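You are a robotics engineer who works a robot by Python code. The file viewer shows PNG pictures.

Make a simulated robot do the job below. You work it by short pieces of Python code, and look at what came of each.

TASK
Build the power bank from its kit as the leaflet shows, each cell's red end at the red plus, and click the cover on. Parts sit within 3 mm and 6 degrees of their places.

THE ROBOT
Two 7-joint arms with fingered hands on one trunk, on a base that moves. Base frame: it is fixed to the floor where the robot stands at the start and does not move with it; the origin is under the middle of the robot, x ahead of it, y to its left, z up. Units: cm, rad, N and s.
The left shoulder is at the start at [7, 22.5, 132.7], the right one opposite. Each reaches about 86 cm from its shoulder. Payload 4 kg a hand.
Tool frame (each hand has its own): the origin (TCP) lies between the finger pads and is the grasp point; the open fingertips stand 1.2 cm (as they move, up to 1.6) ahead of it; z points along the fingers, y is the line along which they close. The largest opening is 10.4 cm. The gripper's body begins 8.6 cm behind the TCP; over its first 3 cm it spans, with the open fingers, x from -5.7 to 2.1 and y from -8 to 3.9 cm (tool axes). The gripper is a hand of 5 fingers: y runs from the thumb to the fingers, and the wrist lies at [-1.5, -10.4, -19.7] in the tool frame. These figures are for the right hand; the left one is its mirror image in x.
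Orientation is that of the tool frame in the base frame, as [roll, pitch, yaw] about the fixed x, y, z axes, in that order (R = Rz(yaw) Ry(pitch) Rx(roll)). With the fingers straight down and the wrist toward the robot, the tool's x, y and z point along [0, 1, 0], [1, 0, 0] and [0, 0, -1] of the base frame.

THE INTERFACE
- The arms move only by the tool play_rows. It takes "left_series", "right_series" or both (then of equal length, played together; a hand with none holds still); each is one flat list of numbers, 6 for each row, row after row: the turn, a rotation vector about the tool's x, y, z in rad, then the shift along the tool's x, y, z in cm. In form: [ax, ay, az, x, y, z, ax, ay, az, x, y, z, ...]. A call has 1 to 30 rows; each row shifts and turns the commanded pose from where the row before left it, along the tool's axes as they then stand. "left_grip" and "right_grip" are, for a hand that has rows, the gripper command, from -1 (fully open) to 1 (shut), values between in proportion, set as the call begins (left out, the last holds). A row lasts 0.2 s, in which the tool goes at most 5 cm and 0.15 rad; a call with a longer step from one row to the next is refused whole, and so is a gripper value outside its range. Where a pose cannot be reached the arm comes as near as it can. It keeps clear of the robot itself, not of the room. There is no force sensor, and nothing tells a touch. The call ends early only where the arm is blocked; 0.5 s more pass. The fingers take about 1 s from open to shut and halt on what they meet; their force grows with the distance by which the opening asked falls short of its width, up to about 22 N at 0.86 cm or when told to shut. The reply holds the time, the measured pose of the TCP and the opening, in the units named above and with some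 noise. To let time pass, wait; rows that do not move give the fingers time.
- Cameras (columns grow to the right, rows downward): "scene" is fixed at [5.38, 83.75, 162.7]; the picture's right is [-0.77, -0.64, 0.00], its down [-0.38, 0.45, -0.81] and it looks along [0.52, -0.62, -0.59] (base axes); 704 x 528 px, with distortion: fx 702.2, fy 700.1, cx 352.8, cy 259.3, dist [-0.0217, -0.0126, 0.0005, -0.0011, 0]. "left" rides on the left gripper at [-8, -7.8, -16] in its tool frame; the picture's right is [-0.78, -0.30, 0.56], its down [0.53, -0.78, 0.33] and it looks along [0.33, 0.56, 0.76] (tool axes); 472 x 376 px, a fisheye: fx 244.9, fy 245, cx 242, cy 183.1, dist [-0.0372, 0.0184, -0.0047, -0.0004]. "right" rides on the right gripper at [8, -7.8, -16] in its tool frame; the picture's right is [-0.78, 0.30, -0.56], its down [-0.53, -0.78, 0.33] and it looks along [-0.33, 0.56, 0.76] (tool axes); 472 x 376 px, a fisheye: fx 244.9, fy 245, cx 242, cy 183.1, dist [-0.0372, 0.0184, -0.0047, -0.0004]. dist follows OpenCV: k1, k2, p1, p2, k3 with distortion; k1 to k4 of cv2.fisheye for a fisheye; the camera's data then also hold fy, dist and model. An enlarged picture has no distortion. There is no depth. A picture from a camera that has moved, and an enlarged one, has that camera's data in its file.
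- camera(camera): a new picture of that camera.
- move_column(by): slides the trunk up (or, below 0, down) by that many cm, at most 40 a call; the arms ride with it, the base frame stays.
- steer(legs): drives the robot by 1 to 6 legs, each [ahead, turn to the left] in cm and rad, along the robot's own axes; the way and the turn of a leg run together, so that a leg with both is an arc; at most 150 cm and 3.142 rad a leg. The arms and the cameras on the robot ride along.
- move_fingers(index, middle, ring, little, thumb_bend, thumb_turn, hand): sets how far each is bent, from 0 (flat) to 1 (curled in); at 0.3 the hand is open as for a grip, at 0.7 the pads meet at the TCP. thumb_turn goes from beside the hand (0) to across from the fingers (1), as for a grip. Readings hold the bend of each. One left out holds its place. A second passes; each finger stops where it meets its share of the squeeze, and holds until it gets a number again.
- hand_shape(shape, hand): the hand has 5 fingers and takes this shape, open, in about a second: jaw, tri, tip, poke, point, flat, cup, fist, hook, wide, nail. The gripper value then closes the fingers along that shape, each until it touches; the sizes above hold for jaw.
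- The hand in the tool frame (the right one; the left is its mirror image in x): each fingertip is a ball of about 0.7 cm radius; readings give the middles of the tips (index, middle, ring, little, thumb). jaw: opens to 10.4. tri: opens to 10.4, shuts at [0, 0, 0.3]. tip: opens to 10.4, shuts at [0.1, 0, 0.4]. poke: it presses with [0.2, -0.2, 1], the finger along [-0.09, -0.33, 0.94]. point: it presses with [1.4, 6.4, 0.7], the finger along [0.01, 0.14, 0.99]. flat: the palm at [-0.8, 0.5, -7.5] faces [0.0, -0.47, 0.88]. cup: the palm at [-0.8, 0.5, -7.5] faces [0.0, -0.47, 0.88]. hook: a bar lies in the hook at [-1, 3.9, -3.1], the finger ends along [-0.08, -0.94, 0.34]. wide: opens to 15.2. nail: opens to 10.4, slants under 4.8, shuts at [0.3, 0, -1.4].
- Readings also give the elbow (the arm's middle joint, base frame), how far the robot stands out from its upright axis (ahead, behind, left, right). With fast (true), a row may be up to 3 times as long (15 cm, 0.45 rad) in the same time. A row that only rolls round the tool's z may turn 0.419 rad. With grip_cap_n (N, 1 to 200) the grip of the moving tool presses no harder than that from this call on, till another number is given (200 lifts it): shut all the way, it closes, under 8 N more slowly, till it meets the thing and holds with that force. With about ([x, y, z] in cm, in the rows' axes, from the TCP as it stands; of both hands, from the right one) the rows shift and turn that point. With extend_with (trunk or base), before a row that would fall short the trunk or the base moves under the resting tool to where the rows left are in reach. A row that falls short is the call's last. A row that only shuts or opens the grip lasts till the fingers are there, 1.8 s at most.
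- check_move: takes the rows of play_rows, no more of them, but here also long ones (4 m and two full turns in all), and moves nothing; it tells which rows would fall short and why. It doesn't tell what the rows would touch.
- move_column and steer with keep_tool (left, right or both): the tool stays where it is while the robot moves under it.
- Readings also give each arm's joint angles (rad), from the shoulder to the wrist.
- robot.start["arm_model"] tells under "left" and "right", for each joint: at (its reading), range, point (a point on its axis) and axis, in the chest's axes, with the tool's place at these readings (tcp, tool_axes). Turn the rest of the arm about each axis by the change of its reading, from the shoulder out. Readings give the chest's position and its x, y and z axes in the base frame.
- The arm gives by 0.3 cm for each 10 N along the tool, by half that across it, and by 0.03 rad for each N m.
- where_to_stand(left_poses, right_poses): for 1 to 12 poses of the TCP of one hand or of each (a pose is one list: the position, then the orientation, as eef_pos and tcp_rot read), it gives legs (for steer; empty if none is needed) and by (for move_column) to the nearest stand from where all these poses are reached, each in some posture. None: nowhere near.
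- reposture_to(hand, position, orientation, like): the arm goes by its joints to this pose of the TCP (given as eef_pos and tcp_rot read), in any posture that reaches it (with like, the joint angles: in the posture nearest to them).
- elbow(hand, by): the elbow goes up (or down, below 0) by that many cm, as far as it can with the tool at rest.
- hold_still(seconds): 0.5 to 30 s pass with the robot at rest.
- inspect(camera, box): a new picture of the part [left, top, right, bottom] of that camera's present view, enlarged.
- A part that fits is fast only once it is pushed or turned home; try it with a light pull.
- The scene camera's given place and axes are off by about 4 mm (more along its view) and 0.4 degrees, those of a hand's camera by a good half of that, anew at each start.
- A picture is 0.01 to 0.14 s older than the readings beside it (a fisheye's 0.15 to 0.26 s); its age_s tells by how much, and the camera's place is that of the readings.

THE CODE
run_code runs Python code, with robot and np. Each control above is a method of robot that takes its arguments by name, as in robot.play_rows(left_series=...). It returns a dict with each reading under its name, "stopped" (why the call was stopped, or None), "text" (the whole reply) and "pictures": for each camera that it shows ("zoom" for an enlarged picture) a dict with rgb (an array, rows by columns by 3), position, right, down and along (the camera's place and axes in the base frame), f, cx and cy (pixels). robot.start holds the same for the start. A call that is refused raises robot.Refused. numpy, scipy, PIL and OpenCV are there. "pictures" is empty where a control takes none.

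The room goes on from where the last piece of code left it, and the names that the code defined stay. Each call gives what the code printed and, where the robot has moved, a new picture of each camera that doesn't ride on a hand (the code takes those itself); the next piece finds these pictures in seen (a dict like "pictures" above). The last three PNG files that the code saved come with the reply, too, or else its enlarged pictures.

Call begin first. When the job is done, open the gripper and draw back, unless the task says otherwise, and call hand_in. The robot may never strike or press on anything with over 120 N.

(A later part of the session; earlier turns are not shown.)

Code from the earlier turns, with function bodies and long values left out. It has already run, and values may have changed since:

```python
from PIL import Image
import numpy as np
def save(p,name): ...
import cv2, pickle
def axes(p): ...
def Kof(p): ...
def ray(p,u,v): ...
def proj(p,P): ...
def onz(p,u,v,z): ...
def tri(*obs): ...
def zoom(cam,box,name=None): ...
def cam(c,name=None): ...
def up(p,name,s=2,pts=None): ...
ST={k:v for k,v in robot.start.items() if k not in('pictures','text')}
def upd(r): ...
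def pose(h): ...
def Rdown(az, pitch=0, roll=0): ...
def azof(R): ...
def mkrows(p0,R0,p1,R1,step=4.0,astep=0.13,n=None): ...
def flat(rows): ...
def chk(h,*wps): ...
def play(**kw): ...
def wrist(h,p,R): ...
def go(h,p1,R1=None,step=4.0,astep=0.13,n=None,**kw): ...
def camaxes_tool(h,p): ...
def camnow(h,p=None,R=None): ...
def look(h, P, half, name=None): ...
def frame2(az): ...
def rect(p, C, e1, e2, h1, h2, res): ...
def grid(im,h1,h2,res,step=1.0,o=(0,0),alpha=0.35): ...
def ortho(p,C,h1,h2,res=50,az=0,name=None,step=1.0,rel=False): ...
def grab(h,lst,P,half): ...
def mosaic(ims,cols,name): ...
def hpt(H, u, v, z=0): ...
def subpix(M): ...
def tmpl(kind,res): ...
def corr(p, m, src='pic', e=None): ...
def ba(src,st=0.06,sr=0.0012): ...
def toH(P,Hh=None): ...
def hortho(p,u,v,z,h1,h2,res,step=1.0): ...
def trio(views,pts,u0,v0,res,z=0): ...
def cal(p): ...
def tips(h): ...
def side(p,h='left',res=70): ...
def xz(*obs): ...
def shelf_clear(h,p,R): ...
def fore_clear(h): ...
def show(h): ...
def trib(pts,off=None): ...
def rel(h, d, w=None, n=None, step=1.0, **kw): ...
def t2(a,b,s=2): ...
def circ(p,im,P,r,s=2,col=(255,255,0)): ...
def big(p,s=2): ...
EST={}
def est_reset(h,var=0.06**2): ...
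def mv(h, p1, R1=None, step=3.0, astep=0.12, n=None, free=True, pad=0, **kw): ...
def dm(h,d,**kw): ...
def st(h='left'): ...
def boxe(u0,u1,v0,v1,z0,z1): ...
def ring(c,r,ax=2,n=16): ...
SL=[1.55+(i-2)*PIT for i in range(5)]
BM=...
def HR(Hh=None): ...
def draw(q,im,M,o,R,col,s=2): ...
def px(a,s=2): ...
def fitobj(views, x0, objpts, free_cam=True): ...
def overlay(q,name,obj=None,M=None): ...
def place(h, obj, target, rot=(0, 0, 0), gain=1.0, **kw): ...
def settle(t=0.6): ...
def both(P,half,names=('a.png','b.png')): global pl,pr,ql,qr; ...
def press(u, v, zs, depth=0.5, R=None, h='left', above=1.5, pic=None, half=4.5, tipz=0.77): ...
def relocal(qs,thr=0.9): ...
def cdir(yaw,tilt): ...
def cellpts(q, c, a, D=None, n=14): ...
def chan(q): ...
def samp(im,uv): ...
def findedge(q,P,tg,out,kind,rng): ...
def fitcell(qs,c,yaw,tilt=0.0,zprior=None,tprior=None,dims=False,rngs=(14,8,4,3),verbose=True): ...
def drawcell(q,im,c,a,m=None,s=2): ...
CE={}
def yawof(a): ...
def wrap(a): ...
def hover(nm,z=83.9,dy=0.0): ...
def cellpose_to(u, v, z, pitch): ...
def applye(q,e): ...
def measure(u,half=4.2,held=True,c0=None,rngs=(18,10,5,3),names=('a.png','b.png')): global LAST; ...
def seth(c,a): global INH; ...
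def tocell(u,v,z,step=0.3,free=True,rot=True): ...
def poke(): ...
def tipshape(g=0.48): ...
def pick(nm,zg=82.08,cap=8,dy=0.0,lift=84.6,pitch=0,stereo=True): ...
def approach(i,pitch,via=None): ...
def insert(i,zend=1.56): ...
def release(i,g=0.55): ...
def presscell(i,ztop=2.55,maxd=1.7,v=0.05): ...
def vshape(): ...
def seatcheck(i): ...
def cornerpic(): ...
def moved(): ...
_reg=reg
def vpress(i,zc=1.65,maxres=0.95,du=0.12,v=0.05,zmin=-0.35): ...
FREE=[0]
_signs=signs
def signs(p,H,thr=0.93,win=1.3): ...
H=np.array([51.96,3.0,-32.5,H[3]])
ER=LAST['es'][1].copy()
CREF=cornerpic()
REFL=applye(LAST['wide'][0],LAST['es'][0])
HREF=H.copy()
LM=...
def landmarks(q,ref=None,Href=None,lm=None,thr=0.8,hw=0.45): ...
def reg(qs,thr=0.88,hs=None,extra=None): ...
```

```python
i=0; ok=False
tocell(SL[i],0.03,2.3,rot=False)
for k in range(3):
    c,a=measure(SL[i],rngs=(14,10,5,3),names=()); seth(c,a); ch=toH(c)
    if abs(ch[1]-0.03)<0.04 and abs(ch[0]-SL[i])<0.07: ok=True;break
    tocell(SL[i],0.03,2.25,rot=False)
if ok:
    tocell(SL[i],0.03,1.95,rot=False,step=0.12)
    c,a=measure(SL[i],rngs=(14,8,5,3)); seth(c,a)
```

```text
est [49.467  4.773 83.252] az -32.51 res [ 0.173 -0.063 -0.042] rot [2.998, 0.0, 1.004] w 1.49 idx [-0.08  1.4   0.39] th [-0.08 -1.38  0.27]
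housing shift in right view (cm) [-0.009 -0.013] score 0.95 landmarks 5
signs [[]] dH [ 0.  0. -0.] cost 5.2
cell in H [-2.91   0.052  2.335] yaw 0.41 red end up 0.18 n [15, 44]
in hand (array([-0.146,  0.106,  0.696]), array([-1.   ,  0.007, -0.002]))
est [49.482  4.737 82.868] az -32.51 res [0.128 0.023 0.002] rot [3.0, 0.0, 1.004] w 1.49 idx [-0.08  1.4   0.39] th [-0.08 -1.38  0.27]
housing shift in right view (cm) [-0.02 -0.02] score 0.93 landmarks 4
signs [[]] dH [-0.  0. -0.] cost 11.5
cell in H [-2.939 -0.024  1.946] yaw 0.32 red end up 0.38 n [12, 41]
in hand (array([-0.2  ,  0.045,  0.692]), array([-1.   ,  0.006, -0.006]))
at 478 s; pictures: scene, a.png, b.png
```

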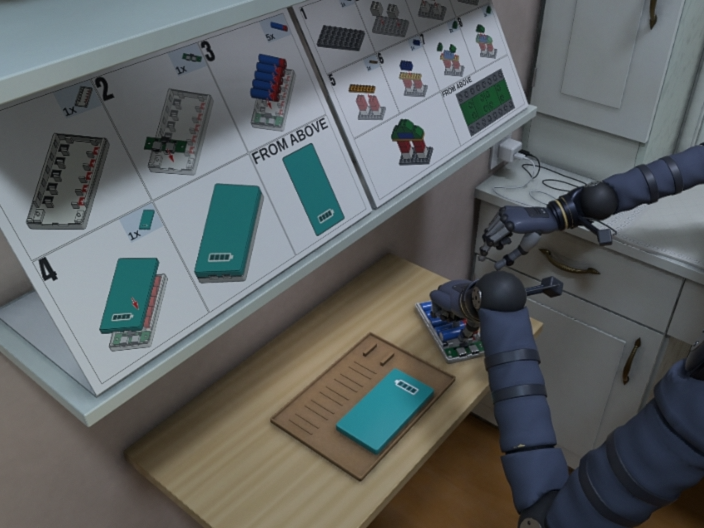

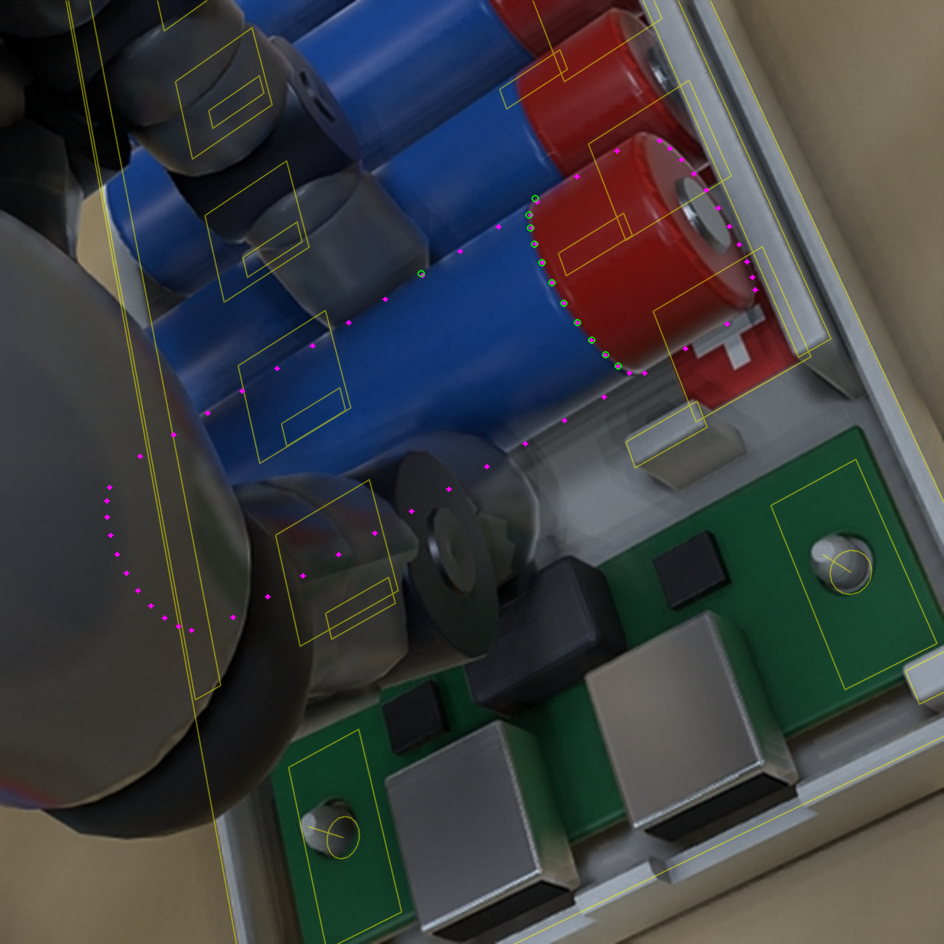

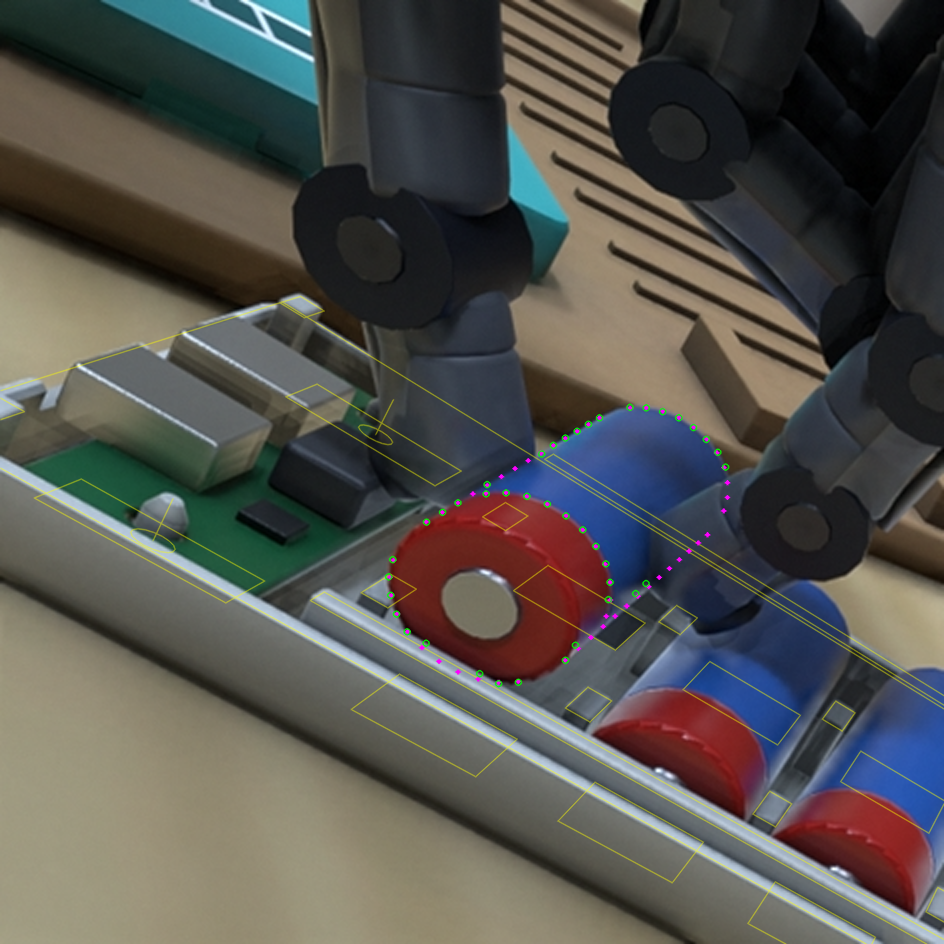

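```python
tocell(SL[0],0.03,1.95,rot=False)
r=play(left_series=[0]*12,left_grip=0.6); settle(0.6); st()
up(look('right',hpt(H,SL[0],-1,1.5),3.8),'c.png')
dm('left',[0,0,0.6],step=0.3)
dm('left',[0,0,2.0],step=0.6); st()
c,a=measure(SL[0],c0=hpt(H,SL[0],0.05,1.65),rngs=(20,12,8,5,3)); seatcheck(1); seatcheck(2)
```

```text
est [49.563  4.75  82.872] az -32.51 res [ 0.027  0.07  -0.042] rot [2.998, 0.0, 1.004] w 1.49 idx [-0.08  1.4   0.39] th [-0.08 -1.38  0.27]
est [49.563  4.75  82.872] az -32.51 res [ 0.027  0.07  -0.042] rot [2.998, 0.0, 1.004] w 1.92 idx [-0.09  1.74  0.41] th [-0.08 -1.56  0.29]
est [49.574  4.769 85.472] az -32.49 res [ 0.008  0.143 -0.031] rot [2.998, 0.0, 1.004] w 2.23 idx [0.01 1.73 0.38] th [-0.09 -1.93  0.28]
housing shift in right view (cm) [-0.326 -0.177] score 0.91 landmarks 6
signs [[]] dH [-0.  0.  0.] cost 20.5
cell in H [-3.022 -0.042  1.697] yaw -0.31 red end up 1.01 n [9, 47]
seated 1 [-0.038 -0.001 -0.009] [19, 15]
seated 2 [-0.183 -0.003  0.004] [17, 40]
at 487 s; pictures: scene, c.png, a.png, b.png
```

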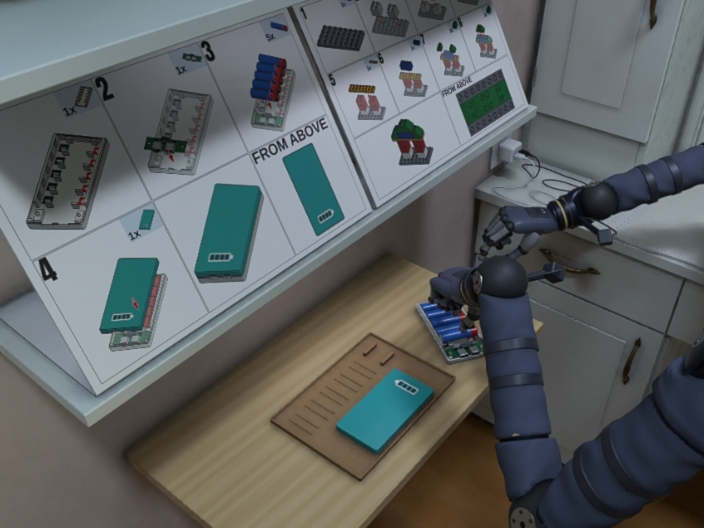

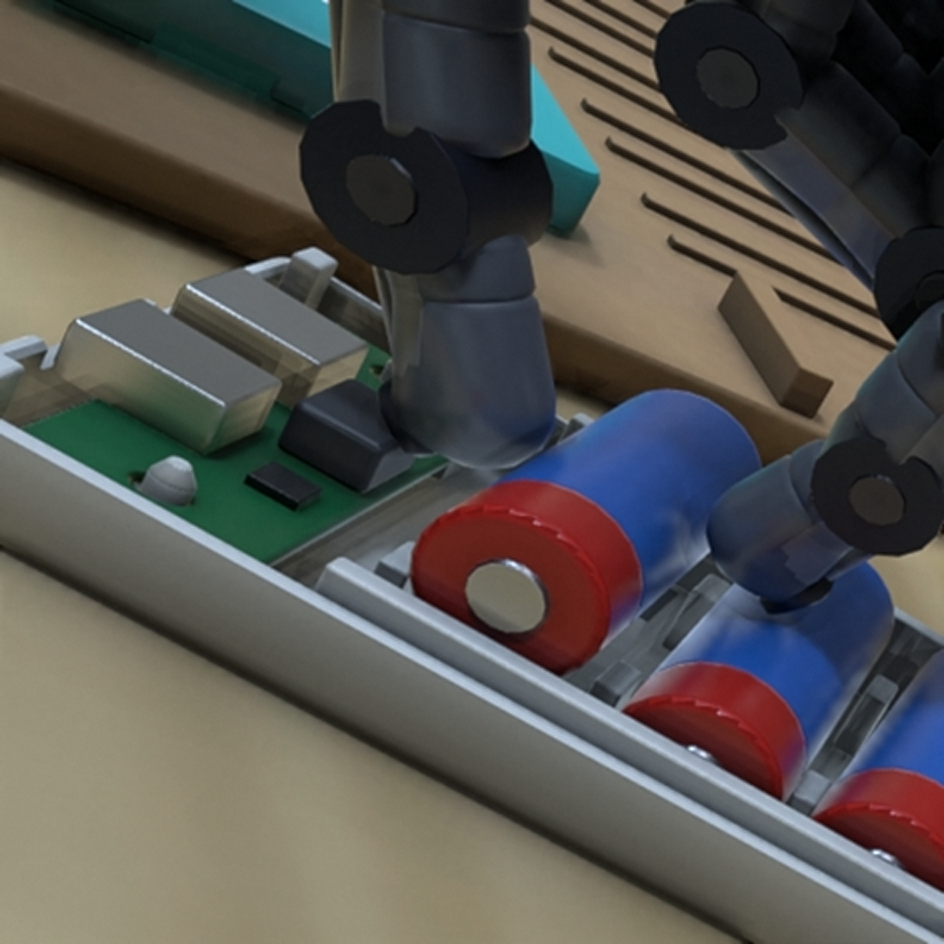

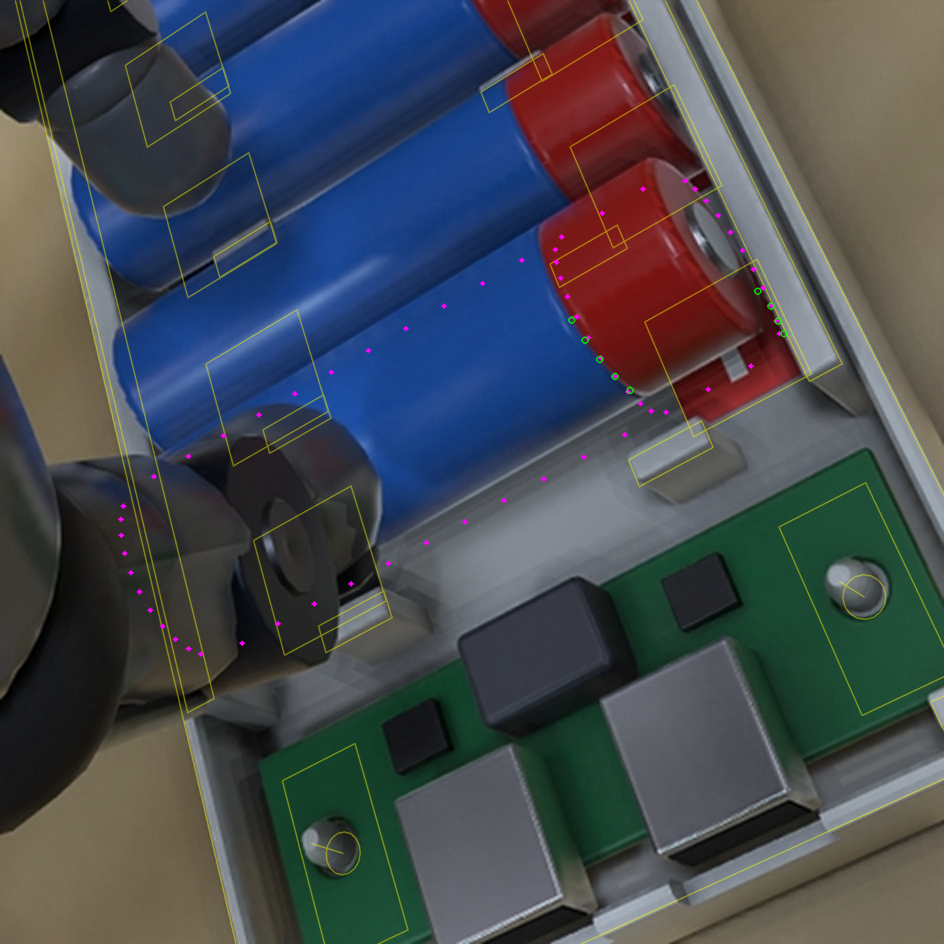

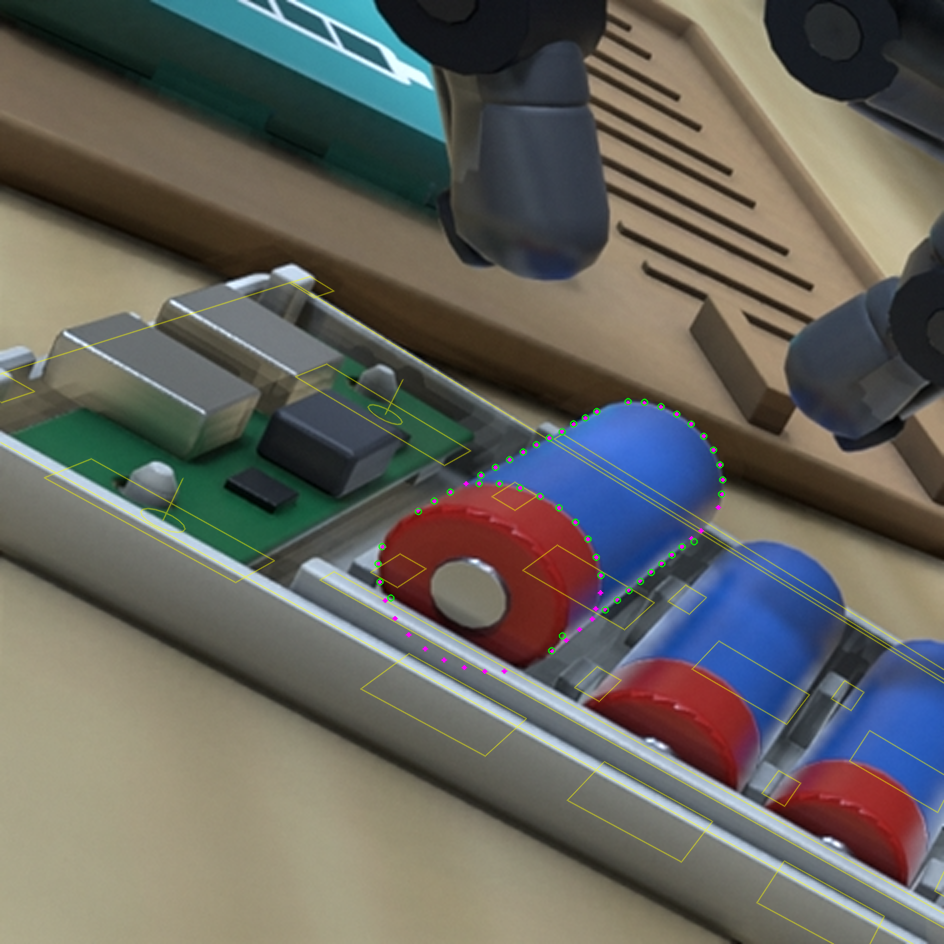

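```python
REFR=applye(cal(CREF),ER)
LMR=[(-7.19,-3.39,1.22),(-5.79,-2.79,0.85),(-5.83,-1.77,1.32),(-5.18,-1.55,0.77),(-7.29,-1.77,1.32)]
def reg(qs,thr=0.88,hs=(0.3,0.3,0.4),extra=None):
    cp=cal(cornerpic()); ex=[landmarks(qs[0]),landmarks(cp,ref=REFR,lm=LMR,hw=0.35)]; print('landmarks',[len(e) for e in ex])
    return _reg([qs[0],cp],0.95,hs,ex)
e1,e2=frame2(H[2]); H[:2]-=0.28*e1[:2]
c,a=measure(SL[0],c0=hpt(H,SL[0],0.05,1.68),rngs=(20,12,8,5,3)); seatcheck(1); seatcheck(2); seatcheck(3); print(H)
```

```text
landmarks [6, 5]
signs [[], []] dH [0.094 0.078 0.788] cost 24.0
cell in H [-2.744  0.016  1.673] yaw -1.95 red end up 0.27 n [15, 47]
seated 1 [ 0.09  -0.059 -0.013] [22, 36]
seated 2 [ 0.089 -0.083 -0.008] [21, 36]
seated 3 [ -1.809 -23.232  11.922] [0, 0]
[ 51.843   3.16  -31.768  80.243]
at 494 s; pictures: scene, a.png, b.png
```

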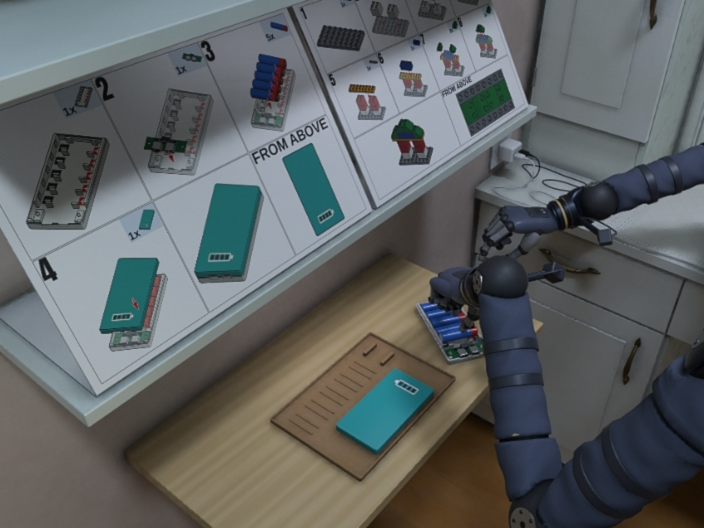

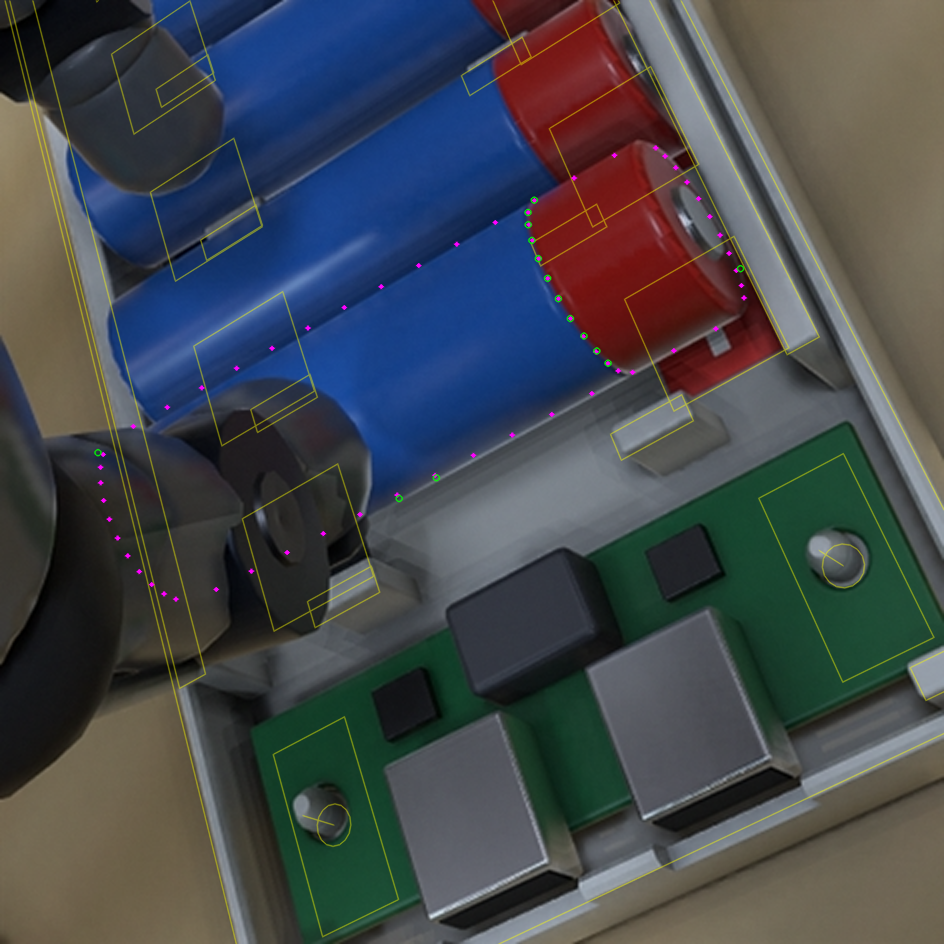

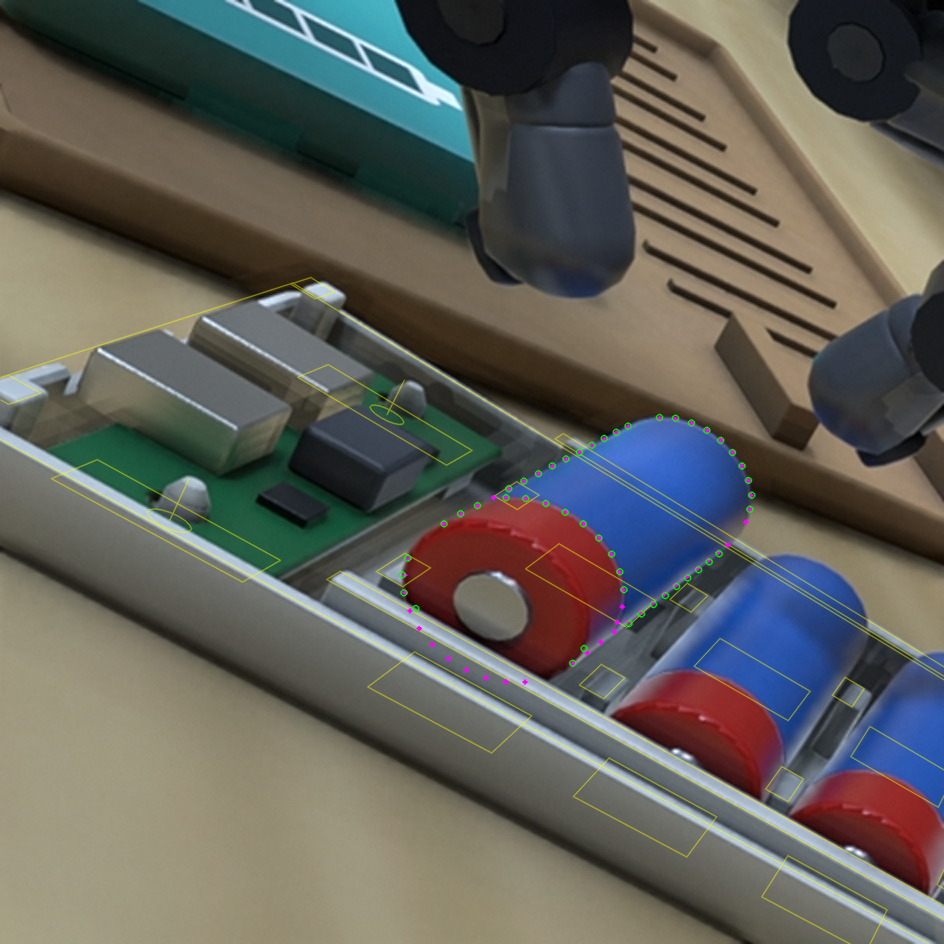

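```python
vshape(); vpress(0,1.67,v=0.0,maxres=0.85,du=0.13)
mv('left',hpt(H,0,5.5,5.0),Rdown(H[2]),step=2); settle()
QA=[cal(look('left',hpt(H,0,0,0.5),8)),cal(look('right',hpt(H,0,0,0.5),8))]
up(QA[0],'a.png'); up(QA[1],'b.png')
```

```text
est [49.574  4.769 85.472] az -32.49 res [ 0.008  0.143 -0.031] rot [2.998, 0.0, 1.004] w 0.2 idx [-0.03  0.76  0.39] th [ 0.01 -0.81  0.25]
  z 1.37 res [ 0.111 -0.11   0.127] idx [-1.853 -0.132  2.874] th [-3.423 -0.092  3.02 ]
  z 1.12 res [0.146 0.042 0.257] idx [-1.817  0.02   2.755] th [-3.387  0.06   2.899]
  z 0.87 res [ 0.056 -0.155  0.337] idx [-1.906 -0.175  2.586] th [-3.476 -0.139  2.727]
  z 0.62 res [ 0.073 -0.086  0.547] idx [-1.889 -0.107  2.55 ] th [-3.649 -0.029  2.713]
  z 0.37 res [-0.013 -0.081  0.387] idx [-1.833 -0.164  2.022] th [-3.735 -0.023  2.302]
  z 0.12 res [-0.044 -0.088  0.447] idx [-1.846 -0.137  1.968] th [-3.766 -0.032  2.115]
  z -0.13 res [ 0.026 -0.068  0.597] idx [-1.905 -0.188  1.81 ] th [-3.696 -0.012  2.013]
at 512 s; pictures: scene, a.png, b.png
```

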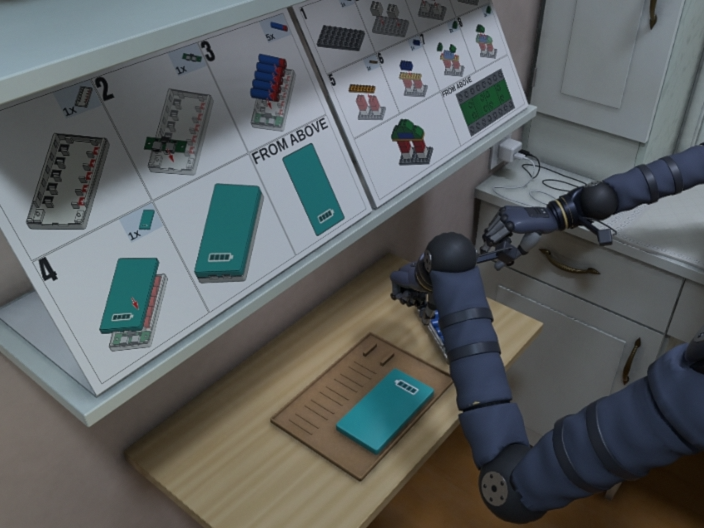

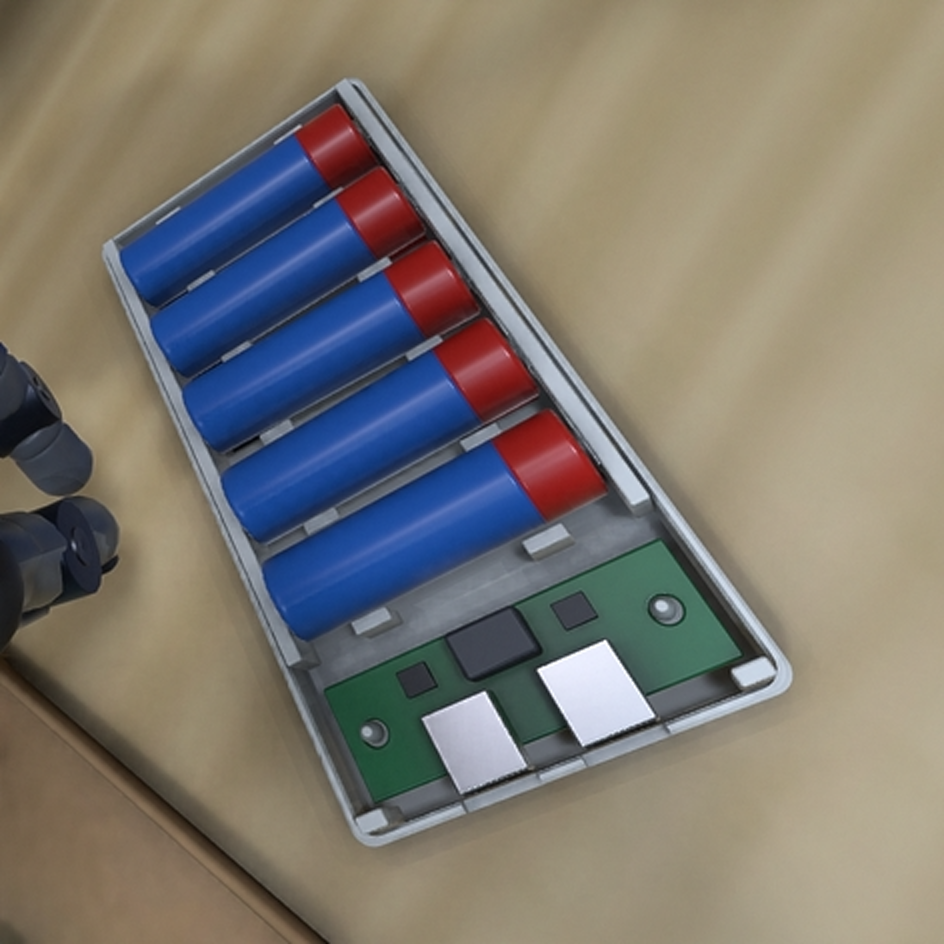

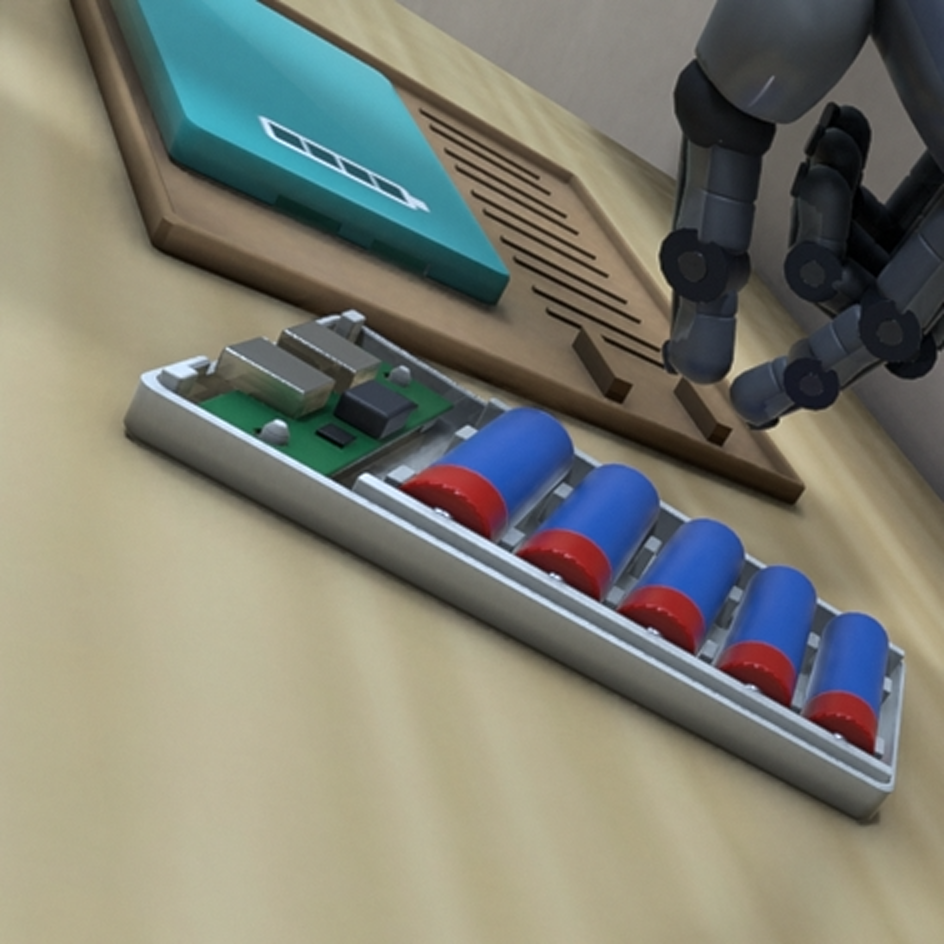

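```python
FREE=[]
ex=[[((-5.79,-2.79,1.02),(661,606)),((-5.79,2.79,1.02),(367,732)),((-7.19,-3.395,1.22),(750,672)),((-7.19,3.395,1.22),(371,821)),((-3.985,-1.795,.855),(546,537)),((-3.985,1.795,.855),(371,621)),((7.085,-1.795,.855),(287,134)),((7.085,1.795,.855),(168,215))],
    [((-5.79,-2.79,1.03),(281,422)),((-5.79,2.79,1.03),(405,367)),((-7.19,-3.395,1.22),(177,371)),((-7.19,3.395,1.22),(352,316)),((-3.985,-1.795,.855),(402,473)),((7.085,-1.795,.855),(879,745))]]
es=_reg(QA,0.99,(0.5,0.5,2),ex); print(H)
qs=[applye(q,e) for q,e in zip(QA,es)]
for i in range(5):
    c,a,M=fitcell(qs,hpt(H,SL[i],0.05,0.89),H[2]-90,rngs=(5,4,3,2),verbose=False); ah=HR()[1].T@a
    print(i,toH(c)-[SL[i],0.05,0.89],'yaw %.1f tilt %.1f'%(np.degrees(np.arctan2(ah[0],-ah[1])),np.degrees(np.arcsin(ah[2]))),[len(m) for m in M])
overlay(qs[0],'a.png',np.array([-5.79,0,.63,0,0,0]),BM); overlay(qs[1],'b.png',np.array([-5.79,0,.63,0,0,0]),BM)
for P in (hpt(H,0,0,2.2),[54.5,1.5,82.4]):
    print(chk('left',([50,20,85],Rdown(0)),([51,12,85],Rdown(-60)),(np.array(P)+[0,0,2.3],Rdown(-122.3)),(P,Rdown(-122.3))))
```

```text
signs [[], []] dH [ 0.011 -0.124 -0.641] cost 26.6
[ 51.854   3.036 -32.409  80.243]
0 [-0.002  0.    -0.001] yaw 1.1 tilt -0.3 [60, 38]
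1 [ 0.004  0.001 -0.026] yaw 1.3 tilt -0.2 [60, 39]
2 [-0.006 -0.002 -0.021] yaw -0.6 tilt 0.0 [55, 41]
3 [-0.006  0.001 -0.02 ] yaw 1.0 tilt -0.2 [42, 40]
4 [-0.018 -0.006 -0.043] yaw 0.0 tilt -0.1 [46, 40]
every row is in reach
left fingertips at the last pose, as now bent (base frame): [[51.4, 2.4, 82.2], [52.8, 2.9, 87.3], [54.3, 2.3, 88.2], [55.4, 1.8, 88.8], [52.3, 3.8, 82.3]]
every row is in reach
left fingertips at the last pose, as now bent (base frame): [[54.0, 0.9, 82.1], [55.4, 1.4, 87.2], [57.0, 0.8, 88.2], [58.0, 0.2, 88.8], [55.0, 2.3, 82.2]]
at 512 s; pictures: scene, a.png, b.png
```

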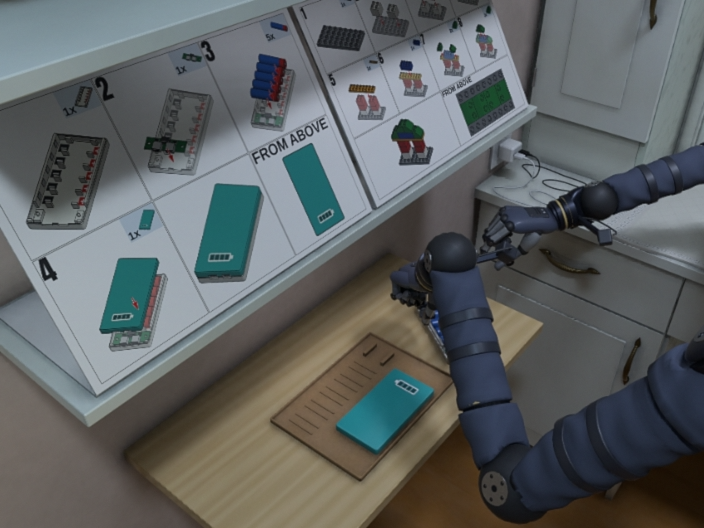

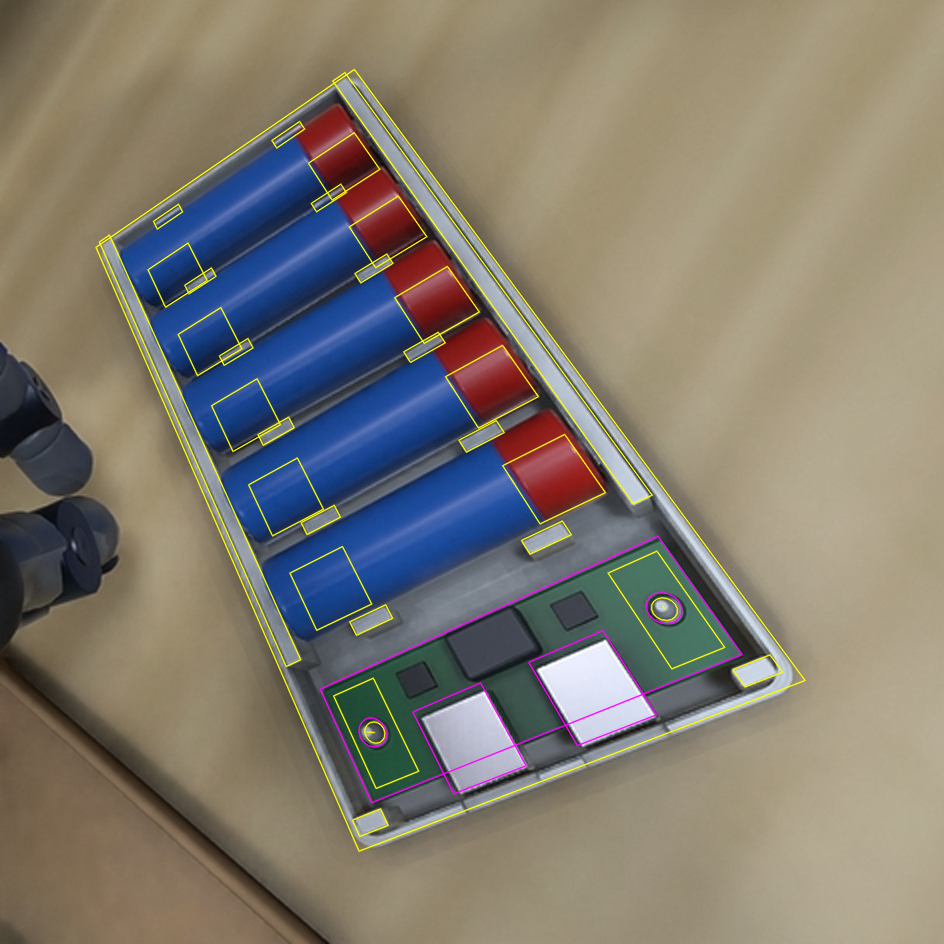

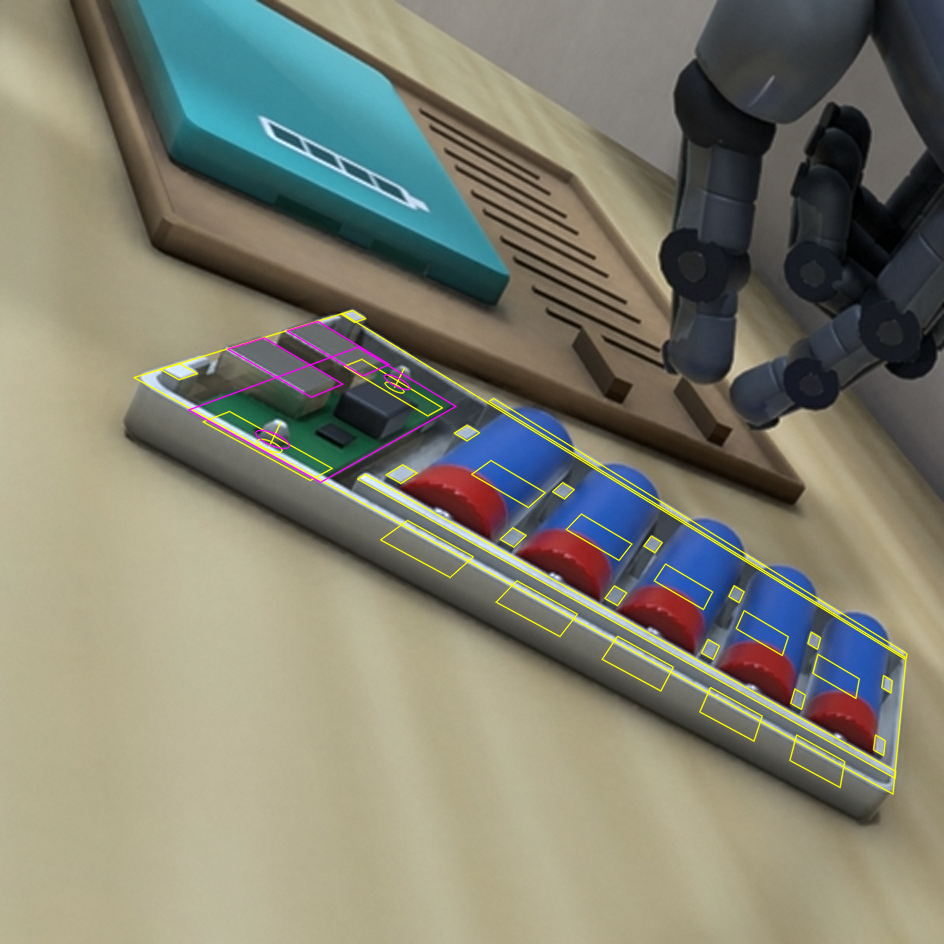

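```python
ER=es[1].copy()
cp=applye(cal(cornerpic()),ER)
for X,uv in landmarks(cp,ref=REFR,lm=LMR+[(-7.4,-3.8,0.94),(-4.3,-3.5,1.21)],hw=0.3):
    print(X,toH(onz(cp,*px(uv),H[3]+X[2]))-X)
for X,uv in landmarks(qs[0],lm=LM,hw=0.4):
    print('L',X,toH(onz(qs[0],*px(uv),H[3]+X[2]))-X)
Hn=H.copy(); H=HREF.copy(); a1=hortho(REFL,-5.8,-1.5,0.63,2,2.6,130,0.5); H=Hn
q2=applye(cal(look('left',hpt(H,-5.8,-1,0.6),4)),es[0])
mosaic([a1,hortho(q2,-5.8,-1.5,0.63,2,2.6,130,0.5)],2,'a.png')
mosaic([big(CREF,1),big(cp,1)],2,'b.png')
```

```text
(-7.19, -3.39, 1.22) [ 0.012 -0.04  -0.   ]
(-5.79, -2.79, 0.85) [-0.002 -0.032 -0.   ]
(-5.83, -1.77, 1.32) [-0.065 -0.032 -0.   ]
(-5.18, -1.55, 0.77) [-0.072 -0.047 -0.   ]
(-7.29, -1.77, 1.32) [-0.071 -0.028 -0.   ]
(-7.4, -3.8, 0.94) [ 0.016 -0.03  -0.   ]
L (-4.72, -3.38, 0.63) [ 0.014 -0.081 -0.   ]
L (-5.18, -1.55, 0.77) [-0.082  0.035 -0.   ]
L (-7.19, -3.39, 1.22) [ 0.012  0.07  -0.   ]
L (-5.83, -1.77, 1.32) [-0.079  0.027 -0.   ]
L (-5.83, -0.45, 1.32) [-0.075  0.009 -0.   ]
at 512 s; pictures: a.png, b.png
```

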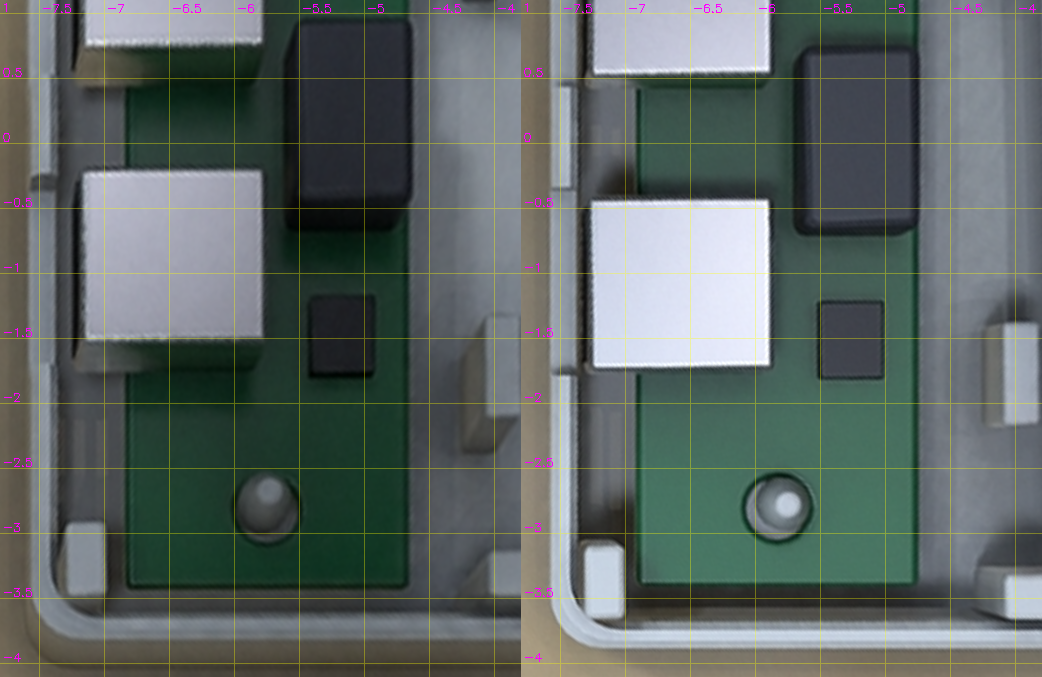

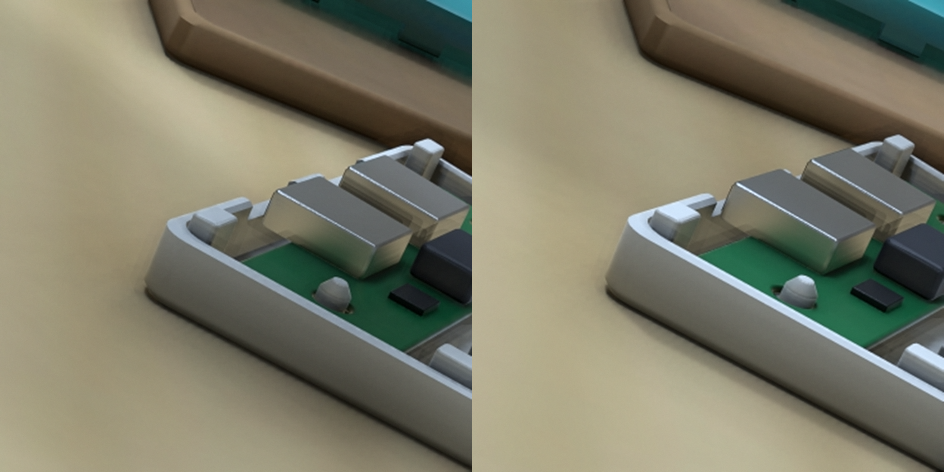

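```python
RREF=qs[1]; HREF2=H.copy()
mv('left',[50,22,86],Rdown(0),step=3)
upd(robot.hand_shape(shape='tri',hand='left')); r=play(left_series=[0]*12,left_grip=-0.7,grip_cap_n=200); settle(); print(r['left_width'],ST['left_fingertips'])
VK=[]
KC=np.array([49.0,25,81.5])
for P,az,pi in(([52,36,86],0,0),([56,36,85.3],-45,0),([52,38,87],10,-25)):
    mv('left',P,Rdown(az,pi),step=3); settle(); VK.append(cal(look('left',KC,9.5)))
mosaic([ortho(q,[49,25,81.55],5,8.5,50) for q in VK],3,'a.png')
up(look('right',[49,18,81],5),'b.png')
```

```text
9.28 [[-0.95, 4.98, 0.56], [0.88, 5.13, 0.38], [2.44, -0.7, -5.52], [3.76, -0.78, -6.24], [0.04, -5.19, 0.41]]
at 524 s; pictures: scene, a.png, b.png
```

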